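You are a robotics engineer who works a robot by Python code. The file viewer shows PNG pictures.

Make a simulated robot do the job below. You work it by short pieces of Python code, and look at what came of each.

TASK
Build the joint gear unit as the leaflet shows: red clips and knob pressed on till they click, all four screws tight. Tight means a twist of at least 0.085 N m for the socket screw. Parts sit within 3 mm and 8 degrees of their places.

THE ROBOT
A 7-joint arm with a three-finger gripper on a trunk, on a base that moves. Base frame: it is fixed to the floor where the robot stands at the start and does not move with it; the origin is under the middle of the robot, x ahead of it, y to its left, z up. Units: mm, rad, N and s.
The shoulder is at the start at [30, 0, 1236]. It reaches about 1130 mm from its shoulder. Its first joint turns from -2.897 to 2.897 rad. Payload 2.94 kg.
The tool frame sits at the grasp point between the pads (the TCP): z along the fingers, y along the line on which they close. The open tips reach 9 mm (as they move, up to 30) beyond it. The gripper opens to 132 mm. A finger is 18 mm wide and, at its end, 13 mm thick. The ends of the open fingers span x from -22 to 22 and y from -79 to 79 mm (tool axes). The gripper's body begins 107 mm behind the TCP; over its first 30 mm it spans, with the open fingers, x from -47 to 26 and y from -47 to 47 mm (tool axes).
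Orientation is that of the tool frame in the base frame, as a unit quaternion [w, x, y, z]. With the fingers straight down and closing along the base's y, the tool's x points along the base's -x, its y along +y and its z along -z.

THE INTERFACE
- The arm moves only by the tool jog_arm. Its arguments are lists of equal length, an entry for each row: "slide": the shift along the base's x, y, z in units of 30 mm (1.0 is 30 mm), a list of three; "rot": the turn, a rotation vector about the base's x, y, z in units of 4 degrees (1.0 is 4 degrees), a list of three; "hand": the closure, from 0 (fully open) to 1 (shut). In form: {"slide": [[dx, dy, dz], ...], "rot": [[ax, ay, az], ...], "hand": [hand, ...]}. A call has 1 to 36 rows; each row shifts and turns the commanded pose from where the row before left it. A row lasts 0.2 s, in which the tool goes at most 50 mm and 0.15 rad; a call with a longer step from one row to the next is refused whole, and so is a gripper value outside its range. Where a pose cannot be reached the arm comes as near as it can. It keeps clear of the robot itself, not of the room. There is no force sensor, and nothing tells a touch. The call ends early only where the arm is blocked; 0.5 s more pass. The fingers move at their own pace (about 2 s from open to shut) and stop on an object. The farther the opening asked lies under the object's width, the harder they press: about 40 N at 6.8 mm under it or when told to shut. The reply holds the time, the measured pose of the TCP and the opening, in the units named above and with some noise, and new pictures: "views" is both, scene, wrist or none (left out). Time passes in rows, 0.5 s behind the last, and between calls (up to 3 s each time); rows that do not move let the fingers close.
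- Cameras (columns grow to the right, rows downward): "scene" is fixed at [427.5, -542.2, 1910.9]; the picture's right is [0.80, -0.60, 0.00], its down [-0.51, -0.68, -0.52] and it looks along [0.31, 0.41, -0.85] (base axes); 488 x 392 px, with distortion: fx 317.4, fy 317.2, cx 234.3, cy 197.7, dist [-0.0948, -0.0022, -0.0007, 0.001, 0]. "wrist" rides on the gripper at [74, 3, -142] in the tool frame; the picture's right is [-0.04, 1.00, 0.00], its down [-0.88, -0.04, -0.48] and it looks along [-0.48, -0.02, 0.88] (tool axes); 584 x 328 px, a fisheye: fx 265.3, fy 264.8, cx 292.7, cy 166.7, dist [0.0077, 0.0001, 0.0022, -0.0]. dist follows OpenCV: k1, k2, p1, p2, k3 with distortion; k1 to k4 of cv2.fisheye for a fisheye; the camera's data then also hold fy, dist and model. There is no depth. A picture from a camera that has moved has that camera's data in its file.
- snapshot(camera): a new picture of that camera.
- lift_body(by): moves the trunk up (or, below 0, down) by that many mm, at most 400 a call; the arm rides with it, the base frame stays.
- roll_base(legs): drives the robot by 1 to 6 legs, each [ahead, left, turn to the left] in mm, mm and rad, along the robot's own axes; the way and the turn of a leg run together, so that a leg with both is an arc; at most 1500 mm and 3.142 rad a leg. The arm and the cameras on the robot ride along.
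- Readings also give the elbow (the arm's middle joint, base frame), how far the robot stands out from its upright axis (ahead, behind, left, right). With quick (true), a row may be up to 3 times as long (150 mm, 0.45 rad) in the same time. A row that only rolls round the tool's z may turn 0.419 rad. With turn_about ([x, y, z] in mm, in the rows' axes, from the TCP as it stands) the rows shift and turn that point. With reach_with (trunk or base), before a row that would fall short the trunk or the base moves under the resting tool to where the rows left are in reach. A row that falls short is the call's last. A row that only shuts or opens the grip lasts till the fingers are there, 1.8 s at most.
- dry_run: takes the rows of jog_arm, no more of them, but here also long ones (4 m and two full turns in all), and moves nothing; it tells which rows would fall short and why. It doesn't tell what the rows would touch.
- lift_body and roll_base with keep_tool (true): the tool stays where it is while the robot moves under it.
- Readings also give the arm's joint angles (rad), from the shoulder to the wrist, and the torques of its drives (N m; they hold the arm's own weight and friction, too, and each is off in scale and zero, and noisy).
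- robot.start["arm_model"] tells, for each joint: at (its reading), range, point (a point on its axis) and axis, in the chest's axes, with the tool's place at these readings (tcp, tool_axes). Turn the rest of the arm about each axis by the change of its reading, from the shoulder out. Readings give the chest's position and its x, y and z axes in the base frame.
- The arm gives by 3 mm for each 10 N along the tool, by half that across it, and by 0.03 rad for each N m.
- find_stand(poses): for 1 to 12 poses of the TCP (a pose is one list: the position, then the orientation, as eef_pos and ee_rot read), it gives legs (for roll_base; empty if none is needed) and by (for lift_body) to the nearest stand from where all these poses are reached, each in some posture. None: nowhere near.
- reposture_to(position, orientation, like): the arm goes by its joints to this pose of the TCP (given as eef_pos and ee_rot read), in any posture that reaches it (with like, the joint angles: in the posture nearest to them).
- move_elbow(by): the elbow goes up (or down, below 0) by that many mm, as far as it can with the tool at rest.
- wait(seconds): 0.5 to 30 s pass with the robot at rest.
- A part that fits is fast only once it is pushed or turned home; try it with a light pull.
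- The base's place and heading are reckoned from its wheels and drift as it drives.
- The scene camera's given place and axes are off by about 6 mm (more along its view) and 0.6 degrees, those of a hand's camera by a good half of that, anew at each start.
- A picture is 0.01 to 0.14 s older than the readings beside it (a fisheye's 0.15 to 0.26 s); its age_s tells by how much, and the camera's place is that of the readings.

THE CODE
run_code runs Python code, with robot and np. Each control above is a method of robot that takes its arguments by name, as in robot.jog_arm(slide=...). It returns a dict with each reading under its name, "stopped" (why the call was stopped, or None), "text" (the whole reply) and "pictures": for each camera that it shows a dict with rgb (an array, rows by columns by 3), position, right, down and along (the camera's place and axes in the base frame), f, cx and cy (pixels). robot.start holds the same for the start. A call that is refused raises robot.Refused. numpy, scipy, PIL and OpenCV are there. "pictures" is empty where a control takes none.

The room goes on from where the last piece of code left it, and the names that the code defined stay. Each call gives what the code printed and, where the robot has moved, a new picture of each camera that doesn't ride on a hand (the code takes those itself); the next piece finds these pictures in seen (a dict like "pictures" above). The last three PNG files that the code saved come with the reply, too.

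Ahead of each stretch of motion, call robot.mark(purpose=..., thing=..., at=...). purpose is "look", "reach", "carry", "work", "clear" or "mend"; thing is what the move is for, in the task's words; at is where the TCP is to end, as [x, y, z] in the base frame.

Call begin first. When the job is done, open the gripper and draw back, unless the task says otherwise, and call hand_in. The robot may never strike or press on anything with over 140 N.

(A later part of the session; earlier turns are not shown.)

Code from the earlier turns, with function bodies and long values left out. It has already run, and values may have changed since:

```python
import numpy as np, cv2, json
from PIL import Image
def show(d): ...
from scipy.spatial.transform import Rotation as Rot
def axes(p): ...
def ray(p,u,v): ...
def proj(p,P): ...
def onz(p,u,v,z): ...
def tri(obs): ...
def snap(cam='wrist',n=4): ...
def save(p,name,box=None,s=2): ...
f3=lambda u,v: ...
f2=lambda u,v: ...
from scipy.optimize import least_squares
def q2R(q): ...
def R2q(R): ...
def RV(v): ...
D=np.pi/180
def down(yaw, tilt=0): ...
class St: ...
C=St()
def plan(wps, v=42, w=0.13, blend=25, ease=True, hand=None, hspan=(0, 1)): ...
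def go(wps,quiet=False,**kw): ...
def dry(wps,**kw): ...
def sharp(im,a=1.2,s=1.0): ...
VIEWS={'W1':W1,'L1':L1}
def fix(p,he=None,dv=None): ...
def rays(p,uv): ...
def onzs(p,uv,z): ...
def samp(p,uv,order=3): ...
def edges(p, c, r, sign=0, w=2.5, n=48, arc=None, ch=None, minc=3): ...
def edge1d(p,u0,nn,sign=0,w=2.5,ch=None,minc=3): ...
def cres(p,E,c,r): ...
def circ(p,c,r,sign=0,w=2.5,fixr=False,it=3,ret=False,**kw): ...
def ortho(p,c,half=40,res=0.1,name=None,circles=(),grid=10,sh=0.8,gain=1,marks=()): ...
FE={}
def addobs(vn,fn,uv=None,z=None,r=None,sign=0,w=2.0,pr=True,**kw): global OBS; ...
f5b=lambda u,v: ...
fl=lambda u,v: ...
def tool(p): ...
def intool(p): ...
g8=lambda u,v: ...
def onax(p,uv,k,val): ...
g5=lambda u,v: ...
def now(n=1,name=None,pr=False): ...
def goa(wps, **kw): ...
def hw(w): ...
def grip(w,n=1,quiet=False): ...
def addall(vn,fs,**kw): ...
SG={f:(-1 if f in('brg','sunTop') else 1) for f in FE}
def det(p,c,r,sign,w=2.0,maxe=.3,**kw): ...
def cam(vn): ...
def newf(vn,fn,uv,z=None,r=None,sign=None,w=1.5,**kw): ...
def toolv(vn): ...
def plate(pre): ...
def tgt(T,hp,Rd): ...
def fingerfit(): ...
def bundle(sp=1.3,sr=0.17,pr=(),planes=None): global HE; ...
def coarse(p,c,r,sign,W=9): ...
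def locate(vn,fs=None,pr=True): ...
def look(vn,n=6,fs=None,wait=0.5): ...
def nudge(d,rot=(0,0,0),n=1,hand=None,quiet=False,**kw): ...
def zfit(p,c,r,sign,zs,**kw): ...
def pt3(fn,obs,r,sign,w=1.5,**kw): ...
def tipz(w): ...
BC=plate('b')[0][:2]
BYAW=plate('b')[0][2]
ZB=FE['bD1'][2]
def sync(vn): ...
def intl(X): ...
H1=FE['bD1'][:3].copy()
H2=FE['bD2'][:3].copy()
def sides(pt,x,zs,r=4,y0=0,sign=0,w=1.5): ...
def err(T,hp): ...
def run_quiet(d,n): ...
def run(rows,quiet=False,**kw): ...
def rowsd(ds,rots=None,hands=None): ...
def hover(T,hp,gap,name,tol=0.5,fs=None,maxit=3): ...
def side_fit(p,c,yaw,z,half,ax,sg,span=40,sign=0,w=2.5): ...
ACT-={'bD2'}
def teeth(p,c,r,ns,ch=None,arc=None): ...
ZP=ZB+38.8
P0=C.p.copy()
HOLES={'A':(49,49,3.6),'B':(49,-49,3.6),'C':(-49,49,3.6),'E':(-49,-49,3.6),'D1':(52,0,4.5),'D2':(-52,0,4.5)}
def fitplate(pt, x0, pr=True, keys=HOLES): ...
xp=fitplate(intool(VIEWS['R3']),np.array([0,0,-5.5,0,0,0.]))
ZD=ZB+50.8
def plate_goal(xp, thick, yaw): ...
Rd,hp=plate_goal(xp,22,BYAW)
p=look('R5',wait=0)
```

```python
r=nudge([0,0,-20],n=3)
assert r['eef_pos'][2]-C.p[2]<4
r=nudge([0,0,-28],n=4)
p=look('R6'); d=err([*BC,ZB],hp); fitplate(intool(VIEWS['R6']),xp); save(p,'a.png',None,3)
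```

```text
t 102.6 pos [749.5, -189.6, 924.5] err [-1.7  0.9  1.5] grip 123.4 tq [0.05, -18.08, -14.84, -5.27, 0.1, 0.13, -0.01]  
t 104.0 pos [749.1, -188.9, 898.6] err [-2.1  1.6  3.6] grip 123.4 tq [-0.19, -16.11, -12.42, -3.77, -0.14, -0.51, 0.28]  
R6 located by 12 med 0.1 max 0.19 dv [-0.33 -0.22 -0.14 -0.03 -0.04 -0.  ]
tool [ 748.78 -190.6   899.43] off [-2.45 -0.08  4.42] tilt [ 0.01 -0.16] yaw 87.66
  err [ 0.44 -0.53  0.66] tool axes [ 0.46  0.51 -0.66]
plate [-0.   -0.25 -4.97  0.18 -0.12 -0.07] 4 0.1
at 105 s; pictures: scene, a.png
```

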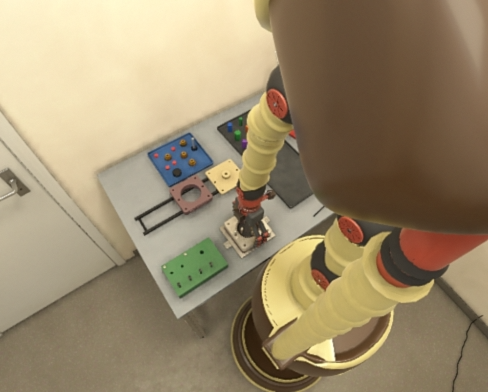

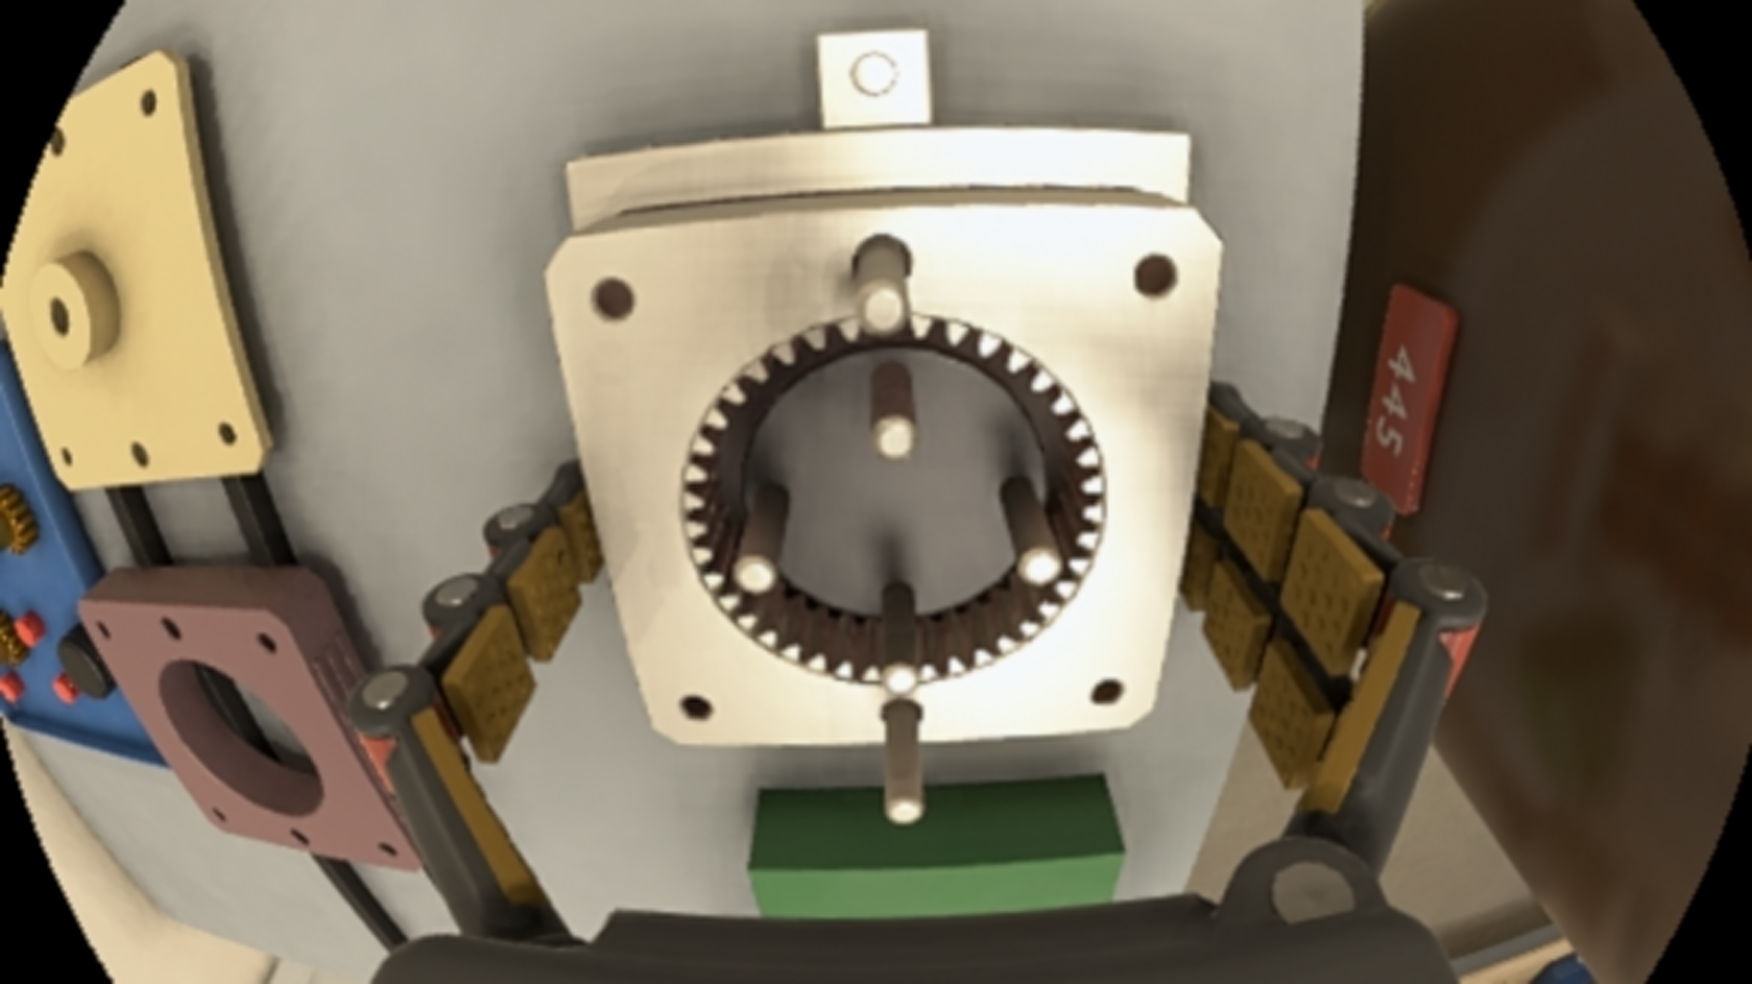

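```python
robot.mark(purpose='clear',thing='ring gear',at=[*BC,965])
run(rowsd([[0,0,2.5],[0,0,0]],hands=[C.h,0]),quiet=True)
for f in('bA','bB','bC','bE'): ACT.discard(f)
p=look('R7',wait=0)
xw=fitplate(p,np.array([*BC,ZB+22,0,0,BYAW]),keys='ABCE'); print('ring on base',(xw[:3]-[*BC,ZB]).round(2),xw[3:].round(2))
for nm in('cE','cN','cW','cS'):
    X=FE[nm][:3]; o=[]; vs=[]
    for v in('E4','E6','E7','D4','D7','R3','R4','R5','R6','R7'):
        d_=det(cam(v),X,3.3,-1,w=2,maxe=.45)
        if d_ is not None and np.linalg.norm(d_[1]-X)<1.5: o.append((cam(v),*d_[0])); vs.append(v)
    Y,e=tri(o); print(nm,vs,(Y-[*BC,ZB]).round(2),np.round(e,2))
for nm,H in(('d1',H1),('d2',H2)):
    print(nm,[(circ(p,[*H[:2],z],3.3,-1,w=2.5)[0]-H).round(2) for z in (ZD,ZD+2)])
save(p,'a.png',None,3)
a=ortho(cam('G1'),[735,250,885],half=90,res=.2); b=ortho(cam('T2'),[735,250,885],half=90,res=.2); Image.fromarray(np.hstack([a,b])).save('b.png')
```

```text
R7 located by 12 med 0.08 max 0.17 dv [ 0.77 -1.31  0.78 -0.07 -0.01 -0.1 ]
tool [ 748.79 -190.08  898.8 ] off [-2.45  0.43  1.28] tilt [ 0.05 -0.17] yaw 87.65
plate [ 748.55 -190.56  903.26    0.22    0.99   -2.65] 3 0.1
ring on base [ 0.11 -0.81 21.44] [ 0.22  0.99 -2.65]
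cE ['E4', 'E6', 'E7', 'R4', 'R5', 'R7'] [26.53 -1.93 40.16] [0.06 0.21 0.09 0.47 0.4  0.71]
cN ['E4', 'E6', 'E7', 'D7', 'R4', 'R5'] [ 2.18 25.46 41.07] [0.53 0.96 0.85 0.25 1.14 0.77]
cW ['E4', 'R3', 'R4', 'R7'] [-24.8    0.65  40.76] [0.27 0.34 0.47 0.74]
cS ['E4', 'R3', 'R4', 'R5', 'R6', 'R7'] [ -0.58 -26.44  40.5 ] [0.25 0.51 0.21 0.77 0.42 0.36]
d1 [array([-0.93,  0.41, 50.8 ]), array([-0.65,  0.21, 52.8 ])]
d2 [array([-1.63,  0.2 , 50.75]), array([ 0.84,  0.1 , 52.75])]
at 106 s; pictures: scene, a.png, b.png
```

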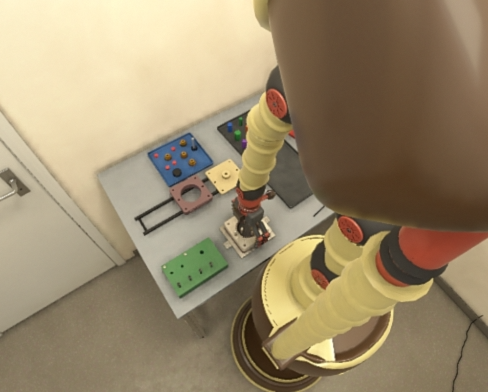

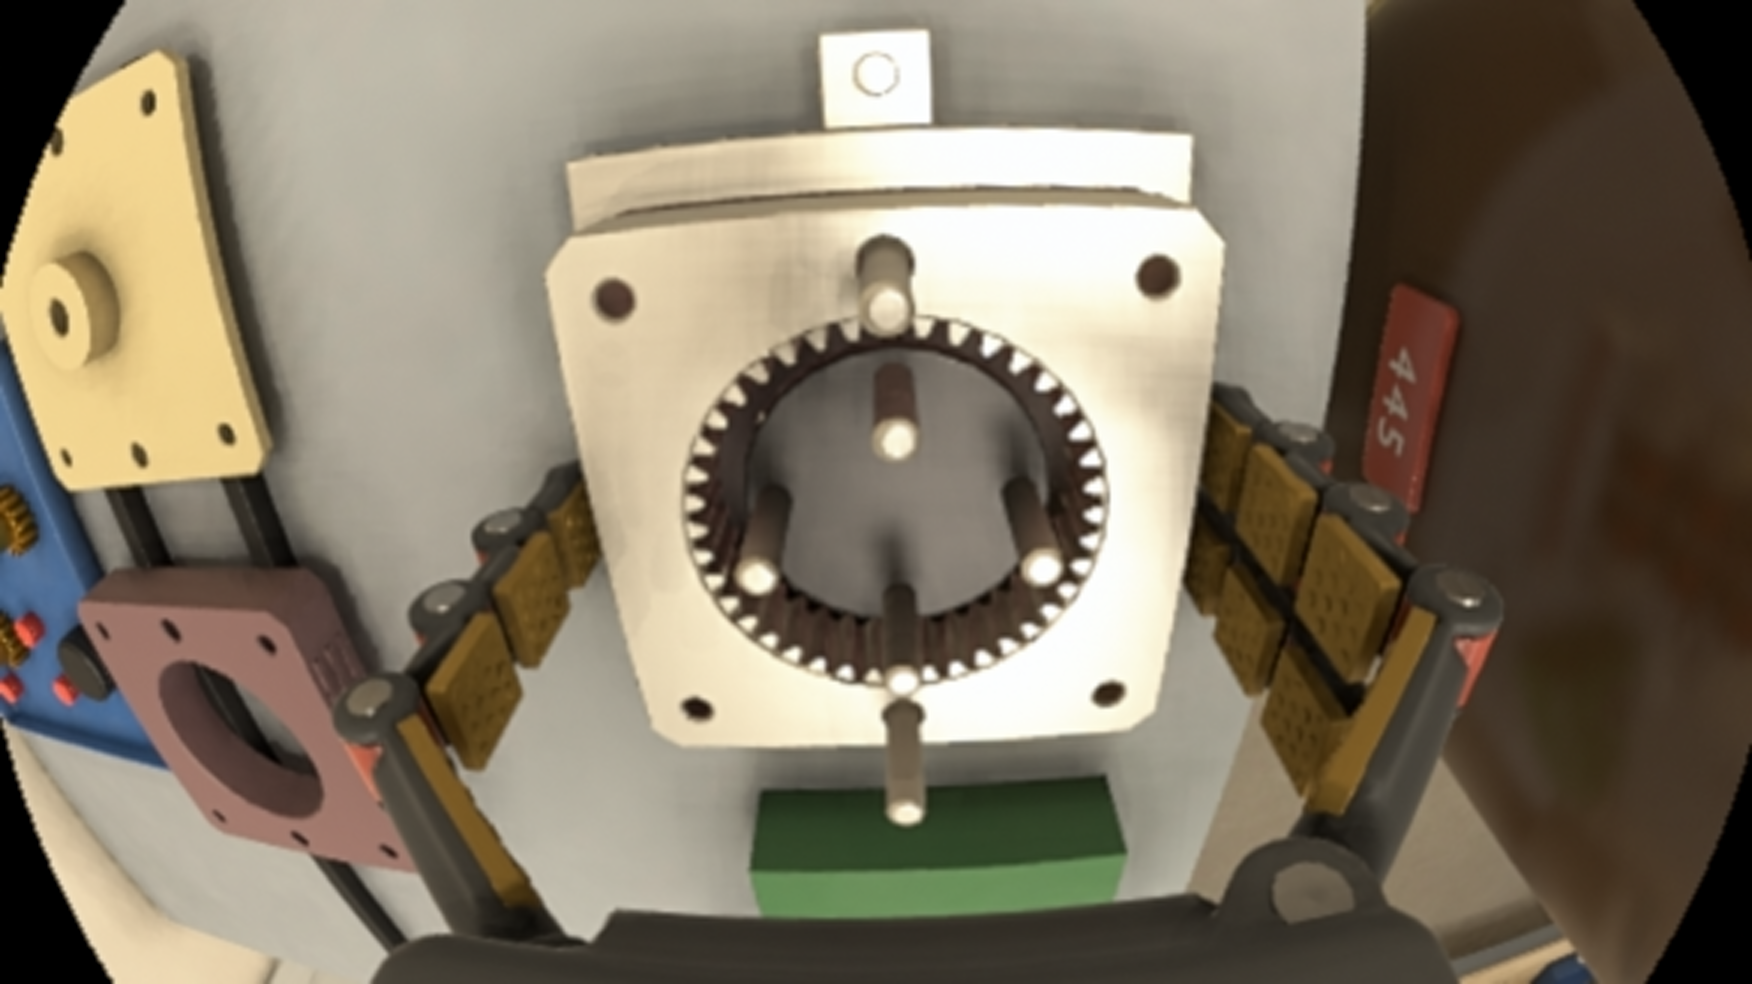

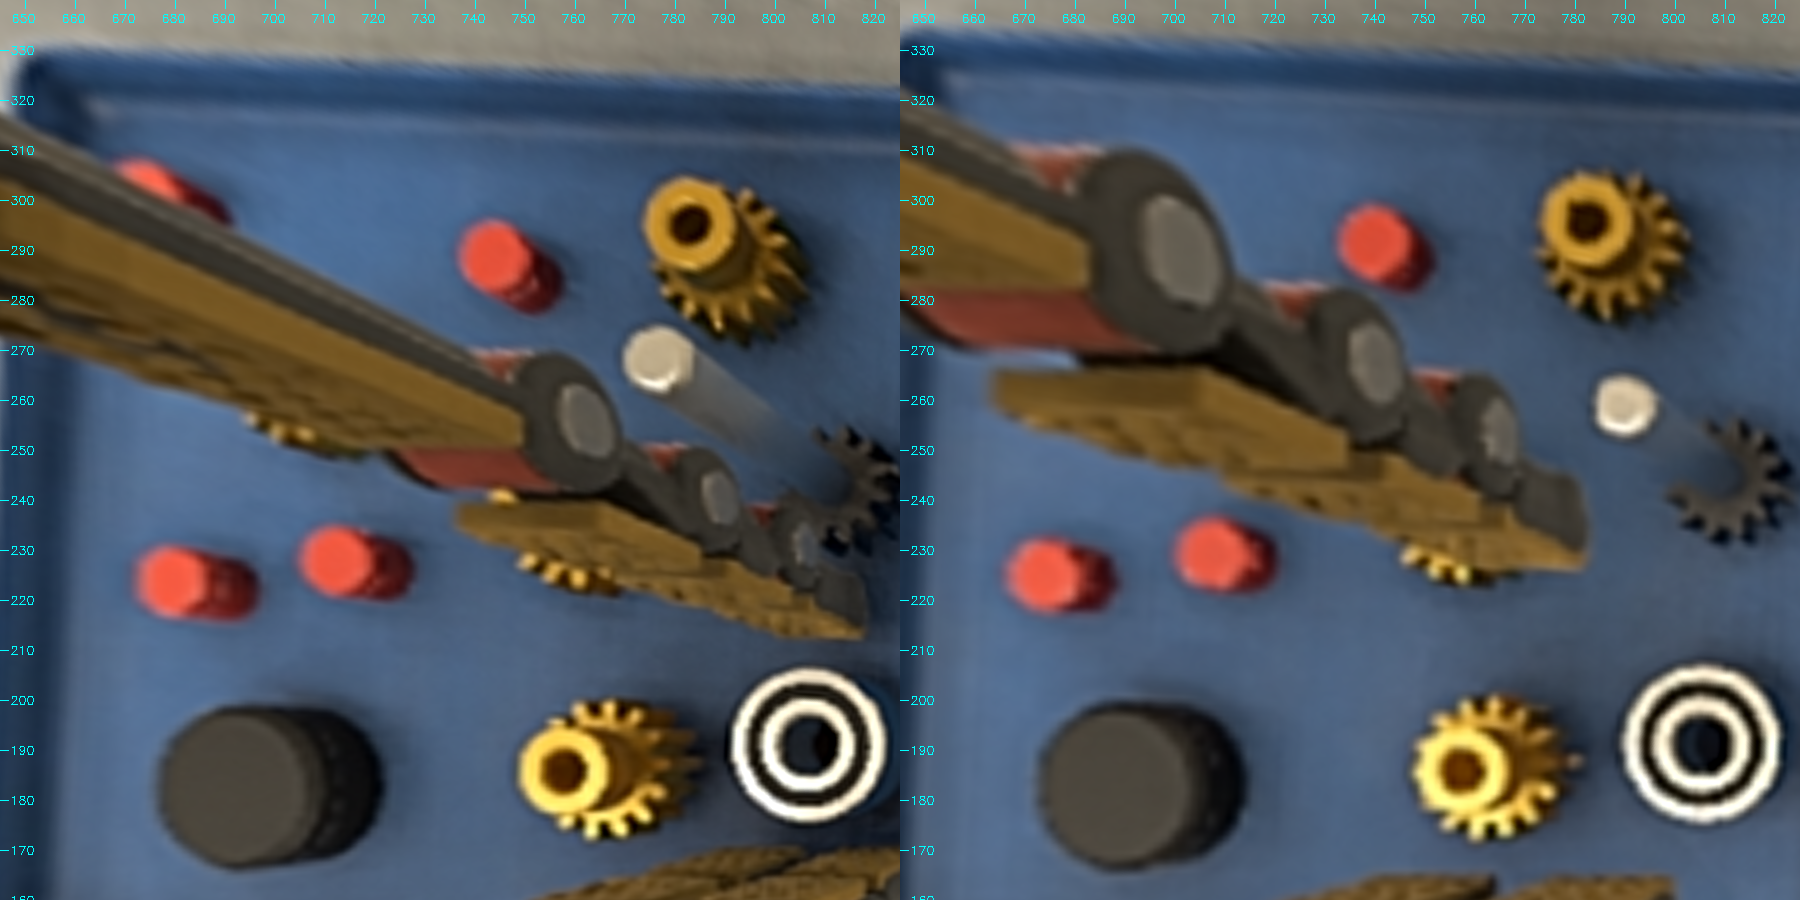

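```python
ZRG=ZB+22
q={k:circ(p,[*(BC+RV([0,0,BYAW*D])[:2,:2]@HOLES[k][:2]),ZRG],3.6,1) for k in 'ABCE'}
for k in q: FE['r'+k]=np.r_[q[k][0],3.6]; SG['r'+k]=1; ACT.add('r'+k); print(k,q[k])
RCN=np.mean([q[k][0][:2] for k in q],0); v=(q['A'][0]+q['B'][0]-q['C'][0]-q['E'][0]); v2=(q['A'][0]+q['C'][0]-q['B'][0]-q['E'][0])
RYAW=(np.arctan2(v[1],v[0])+np.arctan2(-v2[0],v2[1]))/2/D; print(RCN-BC,RYAW,np.linalg.norm(v)/4,np.linalg.norm(v2)/4)
print(teeth(p,[*RCN,ZRG-.5],[39.5,40.5],[40]))
print(FE['pl1'])
def multi(X,r,sign,views,w=2.5,tol=3,pr=True,**kw):
    X=np.array(X,float)
    for it in range(2):
        o=[];vs=[]
        for v in views:
            d_=det(cam(v),X,r,sign,w if it==0 else 1.5,**kw)
            if d_ is not None and np.linalg.norm(d_[1]-X)<tol: o.append((cam(v),*d_[0])); vs.append(v)
        if len(o)<2: print('few',vs); return X
        X,e=tri(o)
    if pr: print(X.round(2),vs,np.round(e,2))
    return X
ZH=FE['pl1'][2]
PLN={'pl1':FE['pl1'][:3].copy()}
for nm,uv in(('pl2',(1086,472)),('pl4',(1010,585))):
    PLN[nm]=multi(onz(cam('T1'),*f3(*uv),ZH),4.4,1,['T1','T2','G1','G3','C1','D4'],maxe=.35)
print(onz(cam('C1'),*f3(252,760),ZH),onz(cam('D4'),*f2(5,281),ZH),onz(cam('R3'),*f3(90,551),ZH))
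for vn in('G1','T2','T1'):
    print(vn,[(z,)+teeth(cam(vn),[*PLN['pl1'][:2],z],[13.5,14.5],[14])[0][1:] for z in (870,872,873,874,875,876,878)])
print(teeth(cam('T1'),[*PLN['pl1'][:2],874],[13.5,14.5],[12,13,14,15,16]))
Image.fromarray(np.hstack([ortho(cam(v),[*PLN['pl1'][:2],874],half=25,res=.09,circles=[(*PLN['pl1'][:2],16)]) for v in('G1','T2','T1')])).save('a.png')
```

```text
A (array([ 799.68594925, -142.93026814,  903.82562052]), np.float64(3.8147252309698745), 0.42, 48)
B (array([ 795.62026337, -241.2342393 ,  903.82562052]), np.float64(4.194560791974903), 0.29, 48)
C (array([ 701.42358406, -139.22482168,  903.82562052]), np.float64(3.6150924073175865), 0.31, 48)
E (array([ 697.20898182, -237.22118052,  903.82562052]), np.float64(4.032852592660686), 0.1, 48)
[ 0.0526524  -0.39989834] -2.3314184390976473 49.20626144254588 49.118722710506574
[(40, np.float64(46.8), -2.24)]
[756.70953307 185.65933887 883.62697164   4.56148969]
[750.54 239.29 883.48] ['T1', 'C1'] [0.05 0.04]
[782.06 296.08 883.43] ['T1', 'T2', 'G1', 'G3', 'C1'] [0.09 0.2  0.08 0.18 0.03]
[689.35699074 265.37772205 883.62697164] [697.78068143 254.22533302 883.62697164] [694.02987635 267.63063945 883.62697164]
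G1 [(870, np.float64(10.5), -7.07), (872, np.float64(7.2), 3.86), (873, np.float64(15.7), 4.96), (874, np.float64(18.3), 5.41), (875, np.float64(13.7), 5.9), (876, np.float64(5.0), 7.84), (878, np.float64(9.5), -8.5)]
T2 [(870, np.float64(2.1), -0.17), (872, np.float64(12.6), 4.48), (873, np.float64(16.5), 4.79), (874, np.float64(17.7), 5.01), (875, np.float64(15.9), 5.26), (876, np.float64(11.5), 5.65), (878, np.float64(2.3), -12.85)]
T1 [(870, np.float64(4.5), 4.0), (872, np.float64(9.7), 4.85), (873, np.float64(11.1), 5.06), (874, np.float64(11.3), 5.24), (875, np.float64(10.3), 5.44), (876, np.float64(8.4), 5.7), (878, np.float64(3.0), 7.13)]
[(12, np.float64(1.2), 0.05), (13, np.float64(3.1), -13.84), (14, np.float64(11.3), 5.24), (15, np.float64(3.3), 1.91), (16, np.float64(0.5), 2.3)]
at 106 s; pictures: a.png
```

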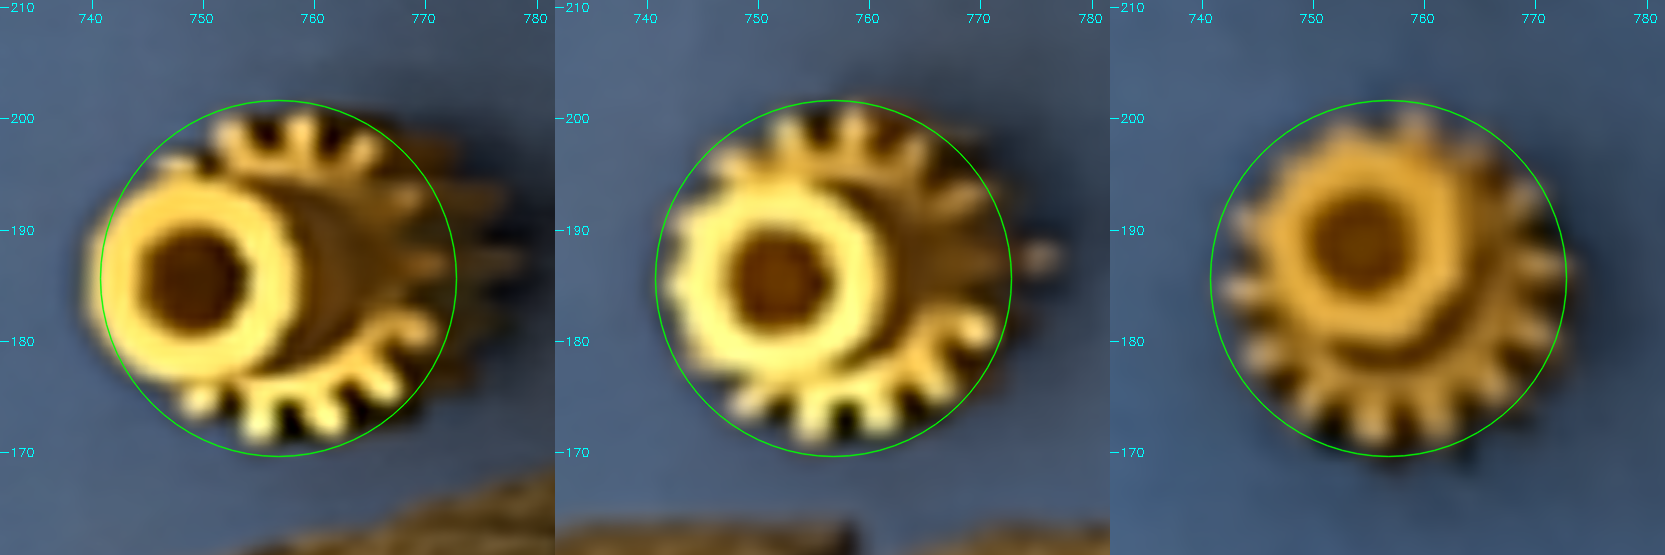

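```python
ZP=ZB+40.3; PIT=360/14
def wrap(a,p): return (a+p/2)%p-p/2
CAR=np.array([BC[0]+.8,BC[1]-.55,-2.95])
def pinpos(k,z=None): 
    a=(CAR[2]+90*k)*D; return np.array([CAR[0]+26*np.cos(a),CAR[1]+26*np.sin(a),ZP if z is None else z])
def need(k):
    # tooth phase (world) with which a planet meshes on pin k
    v=pinpos(k)[:2]-RCN; th=wrap(np.arctan2(v[1],v[0])/D-RPH-90*k,360)
    return wrap(RPH+90*k+th*(1-40/14)+PIT/2,PIT)
RPH=-2.27
PLN['pl3']=multi([692,266,ZH],4.4,1,['C1','R3','R4','R5','C4','B1','C2','D7'],maxe=.4,tol=5)
for nm,X in PLN.items():
    FE[nm]=np.r_[X,4.5]; SG[nm]=1; ACT.add(nm)
ACT.add('sunTop')
PH={nm:[teeth(cam(v),[*PLN[nm][:2],ZH-9.8],[13.5,14.5],[14])[0][1:] for v in('T1','T2','G1','C1')] for nm in PLN}; print(PH)
print([round(need(k),1) for k in range(4)])
def yaw_of(R): return np.arctan2(R[0,0],-R[1,0])/D
HPK=np.array([0,0,23.2])
def approach(X,psi,via,name,hp,w,gap=16,thing=''):
    Rd=down(psi); T=tgt(X,hp,Rd)
    robot.mark(purpose='reach',thing=thing,at=list(T))
    C.e=np.array([-1.5,0.,1.5])
    goa([(v_,R_) for v_,R_ in via]+[(T+[0,0,70],Rd),(T+[0,0,gap],Rd)],v=42,blend=35,hand=hw(w),hspan=(0.2,1))
    return look(name)
psi=45-wrap(need(0)-5.2,PIT); print(psi)
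p=approach(PLN['pl1'],psi,[([C.P[0],C.P[1],985],C.Ra)],'P1a',HPK,30,thing='planet gear')
c_=circ(p,PLN['pl1'],4.5,1); print(c_); d=err(c_[0],HPK); print(teeth(p,[*c_[0][:2],ZH-9.8],[13.5,14.5],[14])); save(p,'a.png',None,3)
```

```text
[692.14 269.76 883.66] ['C1', 'R3', 'R4', 'R5', 'B1', 'C2'] [0.01 0.07 0.27 0.4  0.17 0.09]
{'pl1': [(np.float64(11.4), 5.21), (np.float64(17.8), 4.97), (np.float64(18.4), 5.34), (np.float64(1.2), 6.35)], 'pl2': [(np.float64(5.3), -6.22), (np.float64(3.4), -8.63), (np.float64(3.5), -7.03), (np.float64(0.8), -5.47)], 'pl4': [(np.float64(3.4), 11.83), (np.float64(8.4), 11.89), (np.float64(8.8), 11.78), (np.float64(0.6), -11.57)], 'pl3': [(np.float64(2.3), -3.33), (np.float64(0.8), 4.72), (np.float64(1.5), -7.72), (np.float64(0.5), -7.79)]}
[np.float64(12.3), np.float64(2.1), np.float64(11.4), np.float64(-4.1)]
37.906779353987616
t 108.8 pos [757.1, 186.7, 922.9] err [-1.1  1.   1.6] grip 30.4 tq [0.03, -36.71, -20.77, -11.22, 0.05, 0.03, -0.05]  
P1a located by 8 med 0.17 max 0.33 dv [ 0.45  0.43 -0.02 -0.13 -0.08  0.01]
tool [756.77 186.61 920.94] off [-1.44  0.95 -0.39] tilt [-0.17 -0.25] yaw 38.03
(array([757.21210391, 185.67156282, 883.62697164]), np.float64(4.663353415474312), 0.45, 48)
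  err [-0.51  0.84 14.11] tool axes [ -0.95  -0.04 -14.11]
[(14, np.float64(7.5), 5.36)]
at 109 s; pictures: scene, a.png
```

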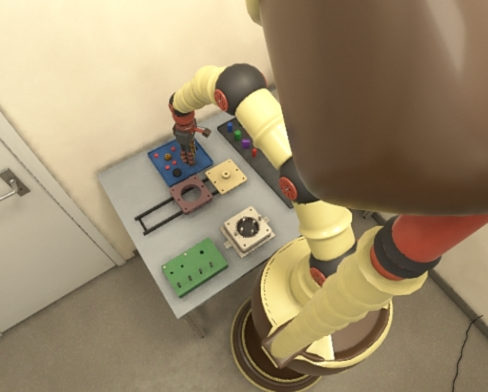

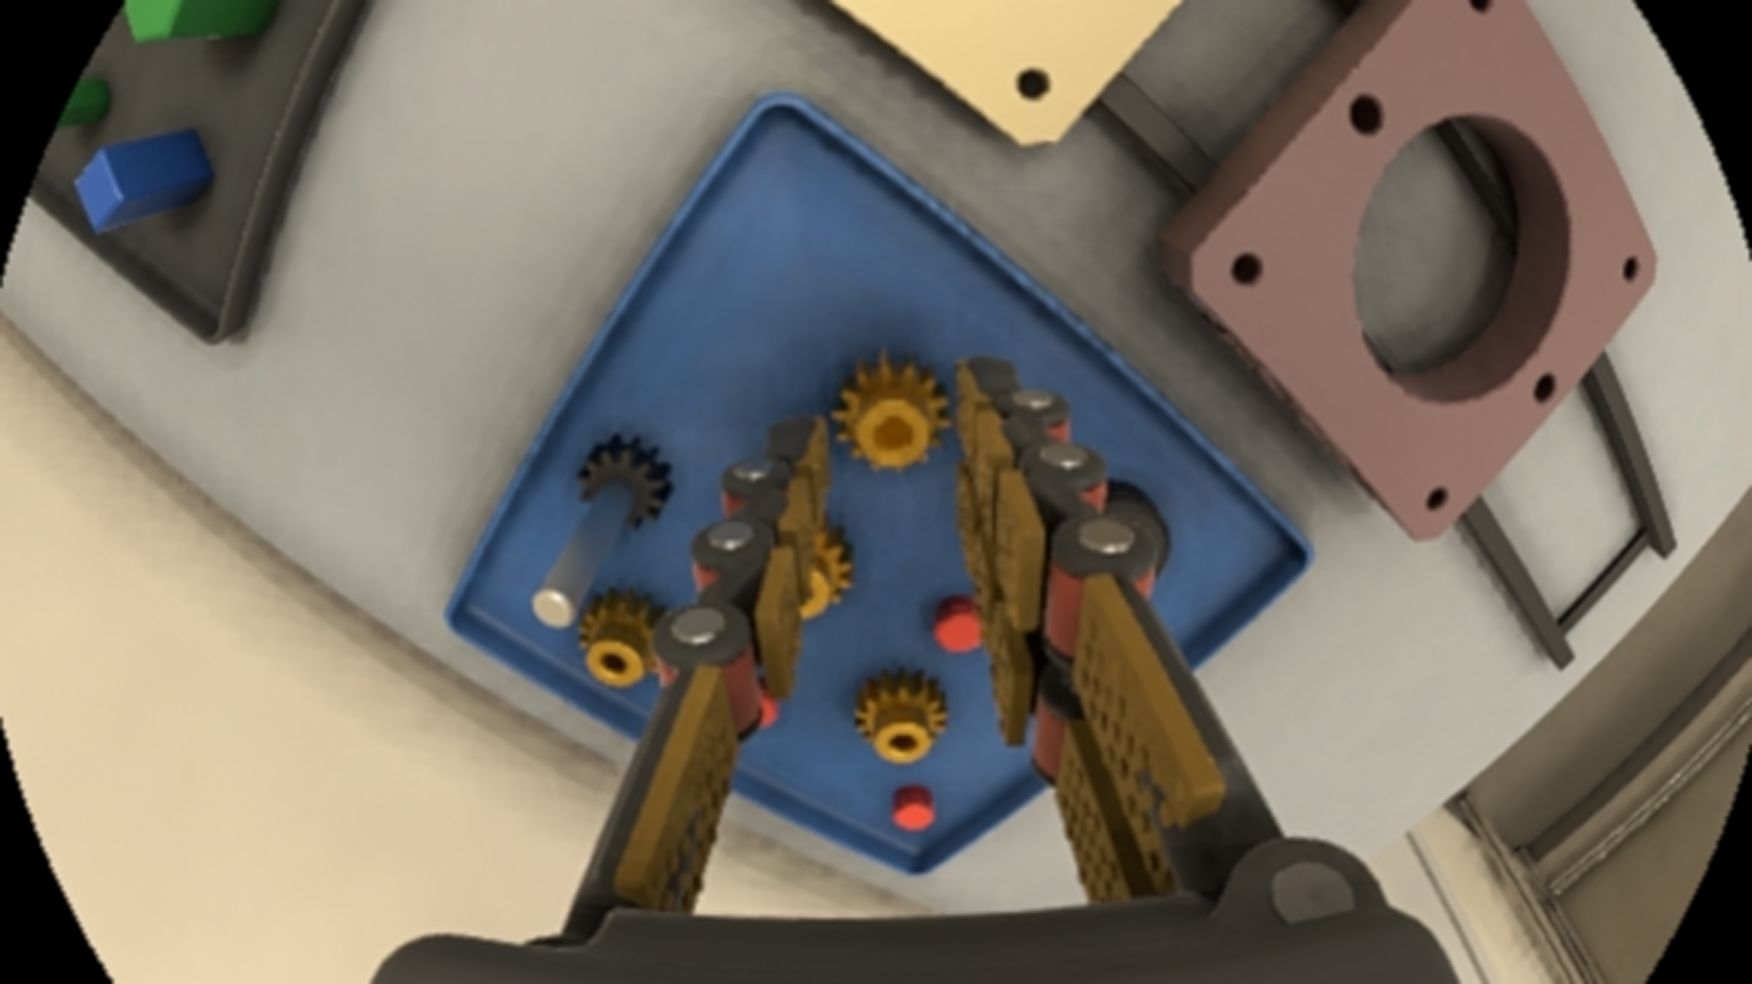

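```python
def pick(X,hp,w,name,fs=None):
    d=C.P+C.Ra@hp-np.array(X)
    run(rowsd([[-d[0],-d[1],-d[2]*.65],[0,0,-d[2]*.35],[0,0,0]],hands=[C.h,C.h,hw(w)]))
    p=look(name,wait=0,fs=fs); x_=intl(X); print('  in tool',x_.round(2)); return p,x_
def carry(T,Rd,zc,thing,name,at=None,v=42,e=(-2.0,0,1.5)):
    robot.mark(purpose='carry',thing=thing,at=list(T if at is None else at))
    P0=C.p.copy(); e=np.array(e); Rc=C.eR.T@Rd
    wps=[(np.r_[P0[:2],max(zc,P0[2]+30)],C.R),(np.r_[T[:2],max(zc,T[2]+20)]-e,Rc),(T-e,Rc)]
    go(wps,v=v,blend=30); return look(name)
def planet_in_hand(vn,z):
    pt=intool(VIEWS[vn]); ch=[1,0,-1]
    b=circ(pt,[0,0,z],4.5,1,w=2.5); o=circ(pt,[b[0][0],b[0][1],z],9,-1,w=1.5,arc=[(-60,61),(120,241)])
    t=teeth(pt,[b[0][0],b[0][1],z+9.8],[13.5,14.5],[14],ch=ch,arc=[(-40,40),(140,220)]); t2=teeth(pt,[b[0][0],b[0][1],z+9.8],[13.5,14.5],[14],arc=[(-50,50)])
    print('bore',b[0].round(2),round(b[1],2),b[2],'hub',o[0].round(2),round(o[1],2),o[2],'teeth',t,t2)
    return b[0],o[0],t[0][2]
ACT.discard('pl1')
p,x_=pick(PLN['pl1'],HPK,10,'P1b')
planet_in_hand('P1b',x_[2]); save(sharp(p['rgb']),'b.png',(240,90,360,210),7)
hp=np.array([0,0,x_[2]+20.5]); Rd=down(45)
p=carry(tgt(pinpos(0)+[0,0,45],hp,Rd),Rd,1000,'planet gear','P1c',at=tgt(pinpos(0,ZB+10),hp,Rd))
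planet_in_hand('P1c',x_[2]); save(p,'a.png',None,3)
```

```text
t 111.5 pos [756.2, 186.4, 908.9] err [-2.   1.6  1.7] grip 15.5 tq [0.04, -35.54, -19.44, -9.54, -0.01, 0.63, -0.03]  
P1b located by 7 med 0.07 max 0.22 dv [ 0.3  -1.2  -0.12 -0.01 -0.07  0.05]
tool [756.18 185.53 907.85] off [-2.04  0.72  0.64] tilt [ 0.01 -0.11] yaw 38.02
  in tool [ 0.18 -0.52 24.23]
bore [ 0.3   0.56 24.23] 4.66 0.46 hub [ 0.14  0.24 24.23] 8.98 0.54 teeth [(14, np.float64(5.2), -5.48)] [(14, np.float64(4.4), -6.51)]
t 115.1 pos [775.8, -190.9, 1011.2] err [-1.4  0.7  0.8] grip 15.5 tq [-0.45, -13.2, -13.94, -7.89, -0.04, 0.11, 0.02]  
P1c located by 20 med 0.2 max 0.77 dv [-0.52  0.11  0.59  0.   -0.   -0.1 ]
tool [ 774.14 -191.72 1012.89] off [-3.05 -0.08  2.54] tilt [-0.29  0.26] yaw 44.63
bore [ 0.25  0.68 24.23] 4.53 0.43 hub [ 0.2   0.01 24.23] 8.65 0.52 teeth [(14, np.float64(2.1), -5.74)] [(14, np.float64(2.8), 12.85)]
at 116 s; pictures: scene, b.png, a.png
```

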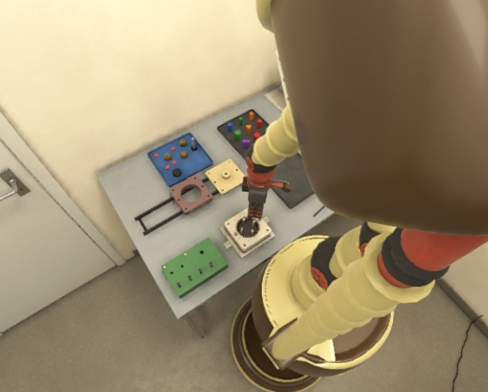

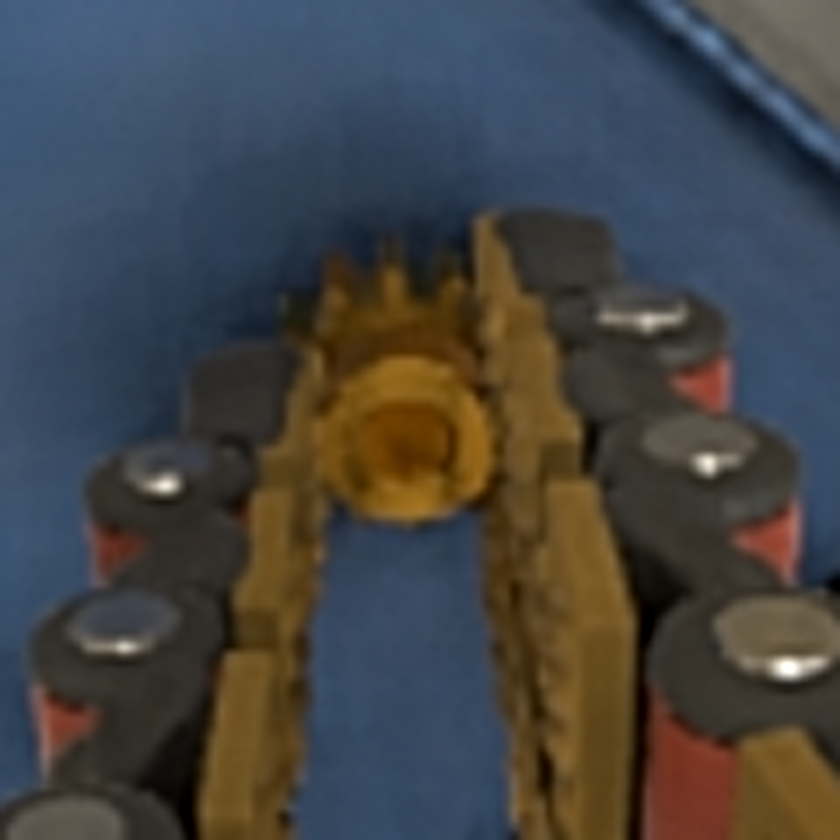

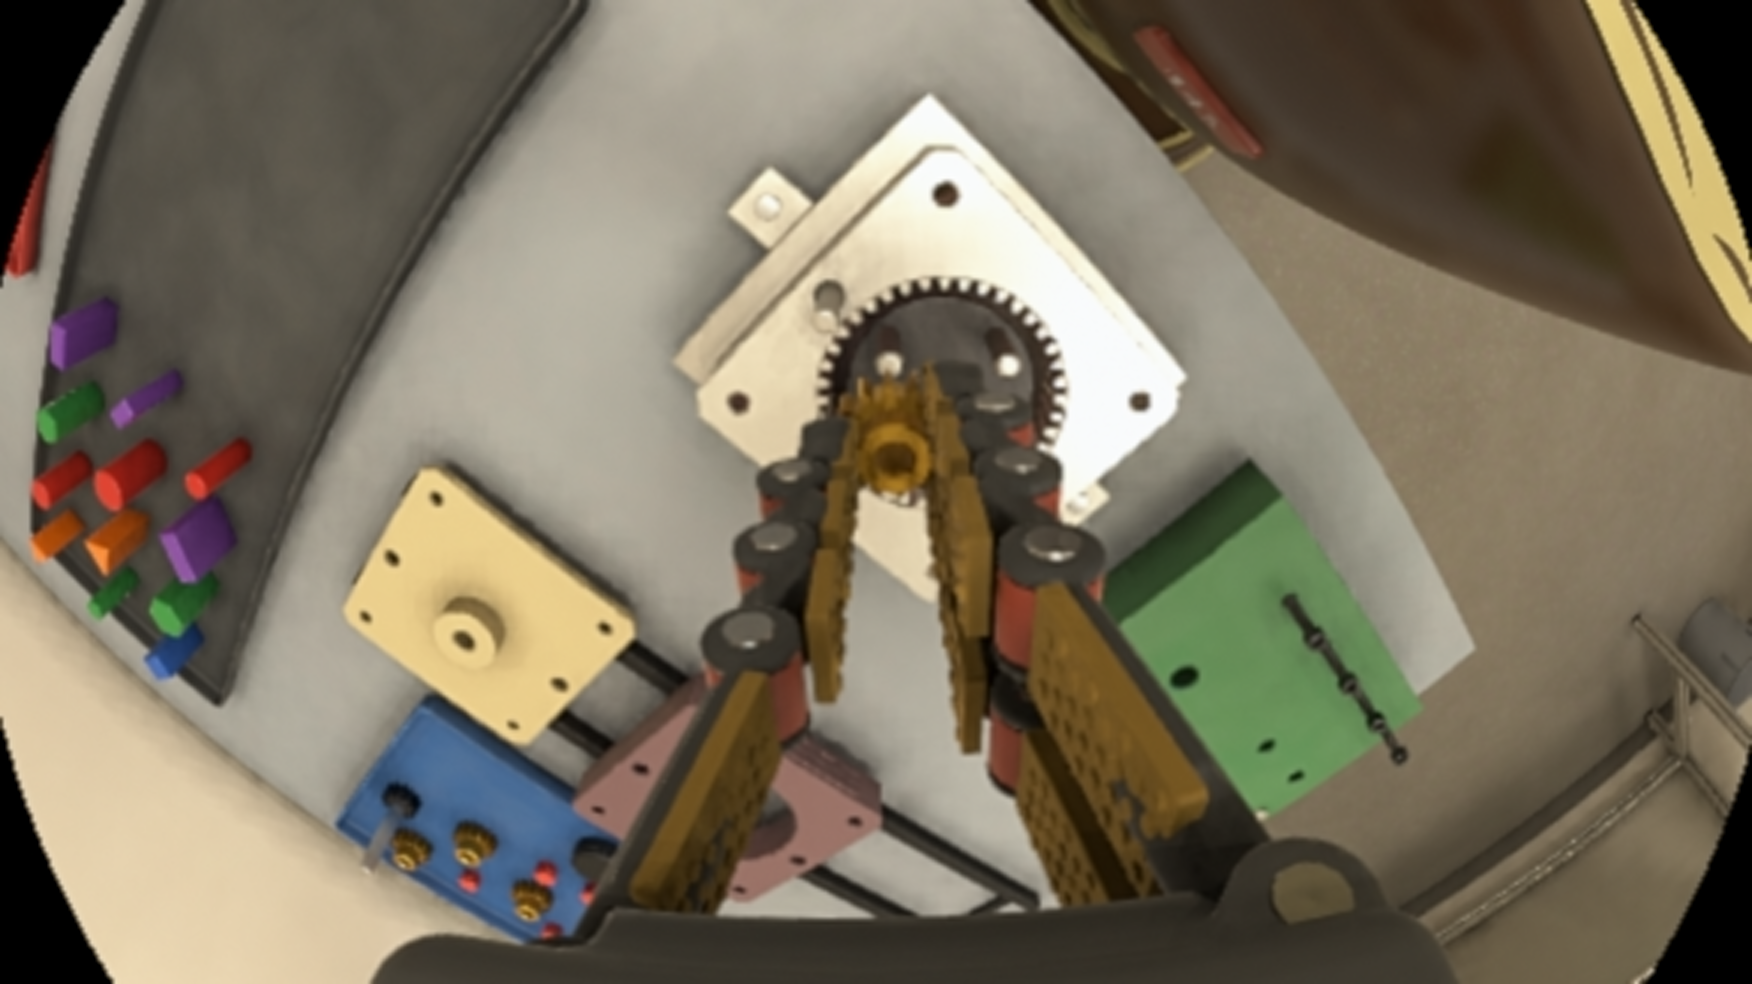

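```python
def pins(p,ks=range(4),pr=True):
    o={}
    for k in ks:
        d_=det(p,pinpos(k),3.3,-1,w=2,maxe=.45)
        if d_ is not None: o[k]=d_[1]; 
        if d_ is not None and pr: print(' pin',k,(d_[1]-pinpos(k)).round(2),round(d_[2],2),round(d_[3],2))
    return o
pins(p); print('ring phase',teeth(p,[*RCN,ZRG-.5],[39.5,40.5],[40],arc=[(-110,10)]))
hp=np.array([0.2,0.45,x_[2]+20.5]); ph=-5.9
def psi_for(k,ph,near): return near+wrap(need(k)-(near-90-ph),PIT)
psi=psi_for(0,ph,45); print(psi); Rd=down(psi)
goa([(tgt(pinpos(0)+[0,0,2],hp,Rd),Rd)],v=22,quiet=True)
p=look('P1d'); d=err(pinpos(0),hp); pins(p)
save(sharp(p['rgb']),'a.png',(200,50,400,220),5)
```

```text
pin 0 [-0.52 -0.06  0.  ] 3.71 0.43
 pin 3 [-0.63 -0.28  0.  ] 3.18 0.18
ring phase [(40, np.float64(39.8), -2.1)]
44.96464921744095
P1d located by 17 med 0.17 max 0.43 dv [-2.07 -1.44  0.29  0.04 -0.18 -0.11]
tool [ 776.   -192.2   968.56] off [-2.43 -1.1   2.25] tilt [ 0.24 -0.21] yaw 45.16
  err [ 0.82 -1.18  1.72] tool axes [ 1.42  0.26 -1.71]
 pin 1 [-0.92 -0.32  0.  ] 3.28 0.16
 pin 3 [-0.65 -0.84  0.  ] 2.98 0.34
at 117 s; pictures: scene, a.png
```

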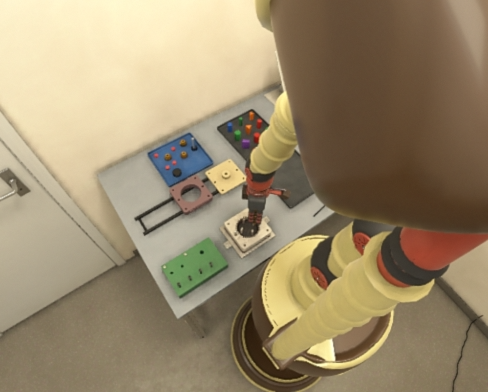

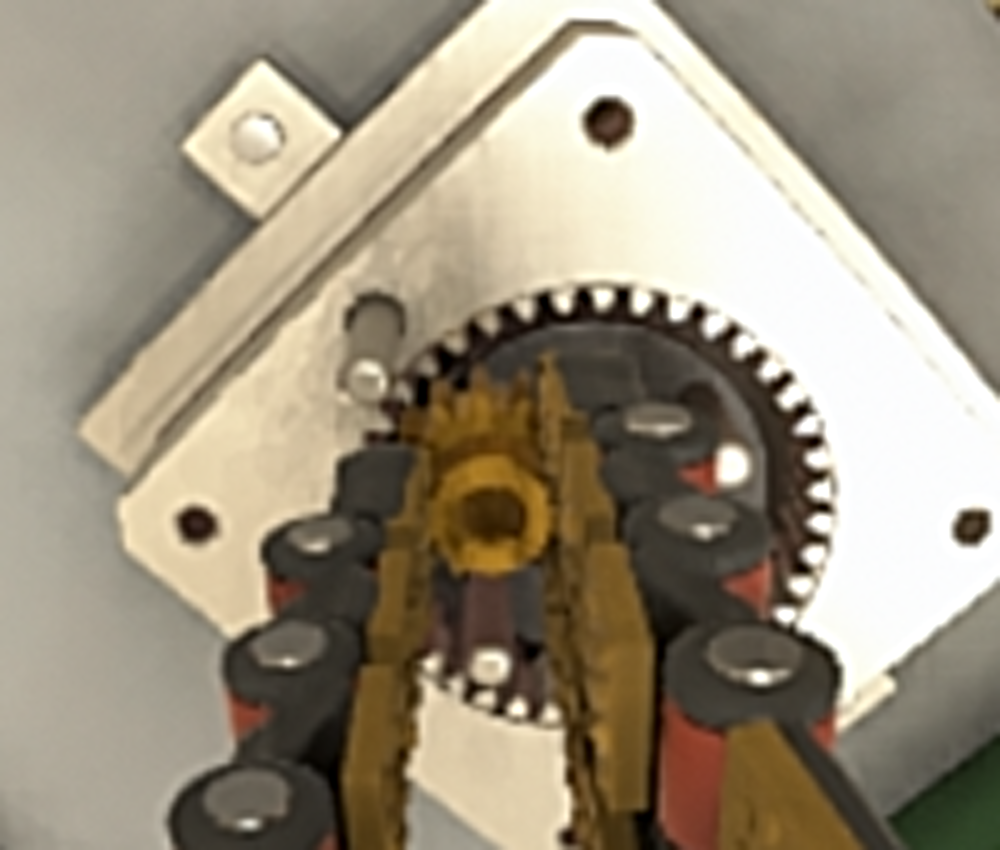

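```python
CAR[:2]+=[-.6,-.15]
d=hover(pinpos(0),hp,1.0,'P1e',tol=.6)
robot.mark(purpose='work',thing='planet gear',at=list(tgt(pinpos(0,ZB+10),hp,Rd)))
r=run(rowsd([[-d[0],-d[1],-d[2]-1],[0,0,-3],[0,0,-4]]))
e0=C.e[2]
p=look('P1f',wait=0); d=err(pinpos(0),hp)
if C.e[2]-e0<2.2:
    r=run(rowsd([[0,0,-7],[0,0,-4],[0,0,-4]]))
    p=look('P1g',wait=0); d=err(pinpos(0,ZB+10),hp)
save(sharp(p['rgb']),'a.png',(200,50,400,220),5)
```

```text
P1e_0 located by 17 med 0.2 max 0.81 dv [-0.03 -1.6  -0.28  0.11 -0.05 -0.05]
tool [ 774.67 -190.52  968.08] off [-2.34 -0.46  2.49] tilt [ 0.17 -0.2 ] yaw 45.16
  err [0.03 0.65 1.23] tool axes [-0.43 -0.48 -1.23]
P1e_1 located by 16 med 0.15 max 0.59 dv [-0.07 -1.18  0.31  0.01 -0.02  0.03]
tool [ 775.26 -191.33  967.91] off [-1.72 -0.61  2.32] tilt [ 0.04 -0.28] yaw 45.19
  err [ 0.52 -0.22  1.07] tool axes [ 0.52 -0.2  -1.06]
t 120.3 pos [775.1, -190.3, 958.3] err [-1.4  0.2  1.8] grip 15.5 tq [-0.28, -14.84, -14.17, -6.14, 0.02, 0.07, -0.02]  
P1f located by 13 med 0.11 max 0.46 dv [-1.41 -1.07  1.1   0.02  0.04  0.02]
tool [ 773.94 -190.36  959.89] off [-2.53  0.14  3.36] tilt [ 0.19 -0.26] yaw 45.16
  err [-0.68  0.76 -6.96] tool axes [-1.06 -0.06  6.96]
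t 121.1 pos [774.2, -190.2, 942.9] err [-2.3  0.3  1.4] grip 15.5 tq [0.32, -16.14, -14.18, -5.42, 0.07, -0.09, -0.05]  
P1g located by 12 med 0.24 max 0.67 dv [-1.67 -1.14  1.63 -0.03 -0.05 -0.13]
tool [ 773.62 -190.73  944.43] off [-2.85 -0.23  2.9 ] tilt [ 0.18 -0.25] yaw 45.09
  err [-1.01  0.4   7.88] tool axes [-0.96  0.44 -7.89]
at 121 s; pictures: scene, a.png
```

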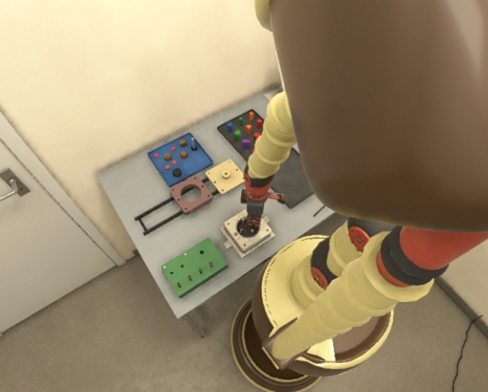

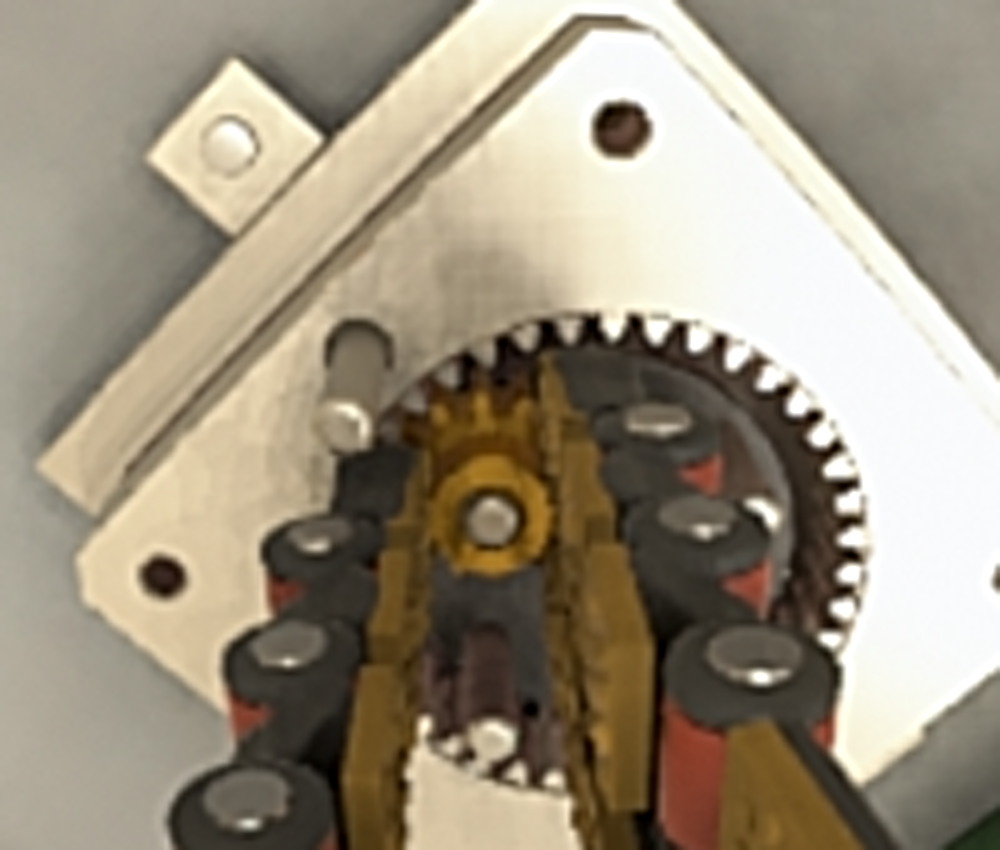

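```python
r=run(rowsd([[.4,-.1,-4],[0,0,-4],[0,0,-3]]))
p=look('P1h',wait=0); d=err(pinpos(0,ZB+10),hp); print('hub top above base',C.P[2]-x_[2]-ZB)
run(rowsd([[0,0,2],[0,0,0]],hands=[C.h,hw(23)]),quiet=True)
p=look('P1i',wait=0); pins(p)
save(sharp(p['rgb']),'a.png',(200,50,400,220),5)
print([(nm,teeth(cam('P1a'),[*PLN[nm][:2],ZH-9.8],[13.5,14.5],[14],ch=[1,0,-1]),teeth(cam('P1b'),[*PLN[nm][:2],ZH-9.8],[13.5,14.5],[14],ch=[1,0,-1])) for nm in('pl2','pl3','pl4')])
Image.fromarray(np.hstack([ortho(cam(v),[*PLN[n][:2],873.7],half=22,res=.08,circles=[(*PLN[n][:2],16)]) for v,n in(('T1','pl2'),('P1a','pl3'),('T2','pl4'))])).save('b.png')
```

```text
t 121.9 pos [775.3, -189.2, 937.3] err [-1.6  1.4  6.8] grip 15.5 tq [-1.12, -10.4, -10.74, -4.91, 0.15, -0.59, -0.04]  
P1h located by 13 med 0.16 max 0.92 dv [-1.02 -0.24 -0.96  0.05  0.01 -0.06]
tool [ 774.64 -190.61  937.97] off [-2.23 -0.01  7.44] tilt [ 0.11 -0.18] yaw 45.15
  err [-0.04  0.58  1.42] tool axes [-0.44 -0.38 -1.42]
hub top above base 31.918226602092318
P1i located by 11 med 0.15 max 0.28 dv [ 0.31 -0.63 -0.71  0.05  0.16 -0.05]
tool [ 774.63 -191.16  935.35] off [-2.24 -0.56  2.82] tilt [ 0.07 -0.31] yaw 45.2
 pin 0 [-0.4   1.09  0.  ] 3.21 0.36
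 pin 1 [-1.51  0.25  0.  ] 3.38 0.45
[('pl2', [(14, np.float64(3.3), -5.8)], [(14, np.float64(0.2), -6.65)]), ('pl3', [(14, np.float64(3.1), -4.58)], [(14, np.float64(2.8), -4.33)]), ('pl4', [(14, np.float64(2.3), 12.71)], [(14, np.float64(3.7), 11.76)])]
at 123 s; pictures: scene, a.png, b.png
```

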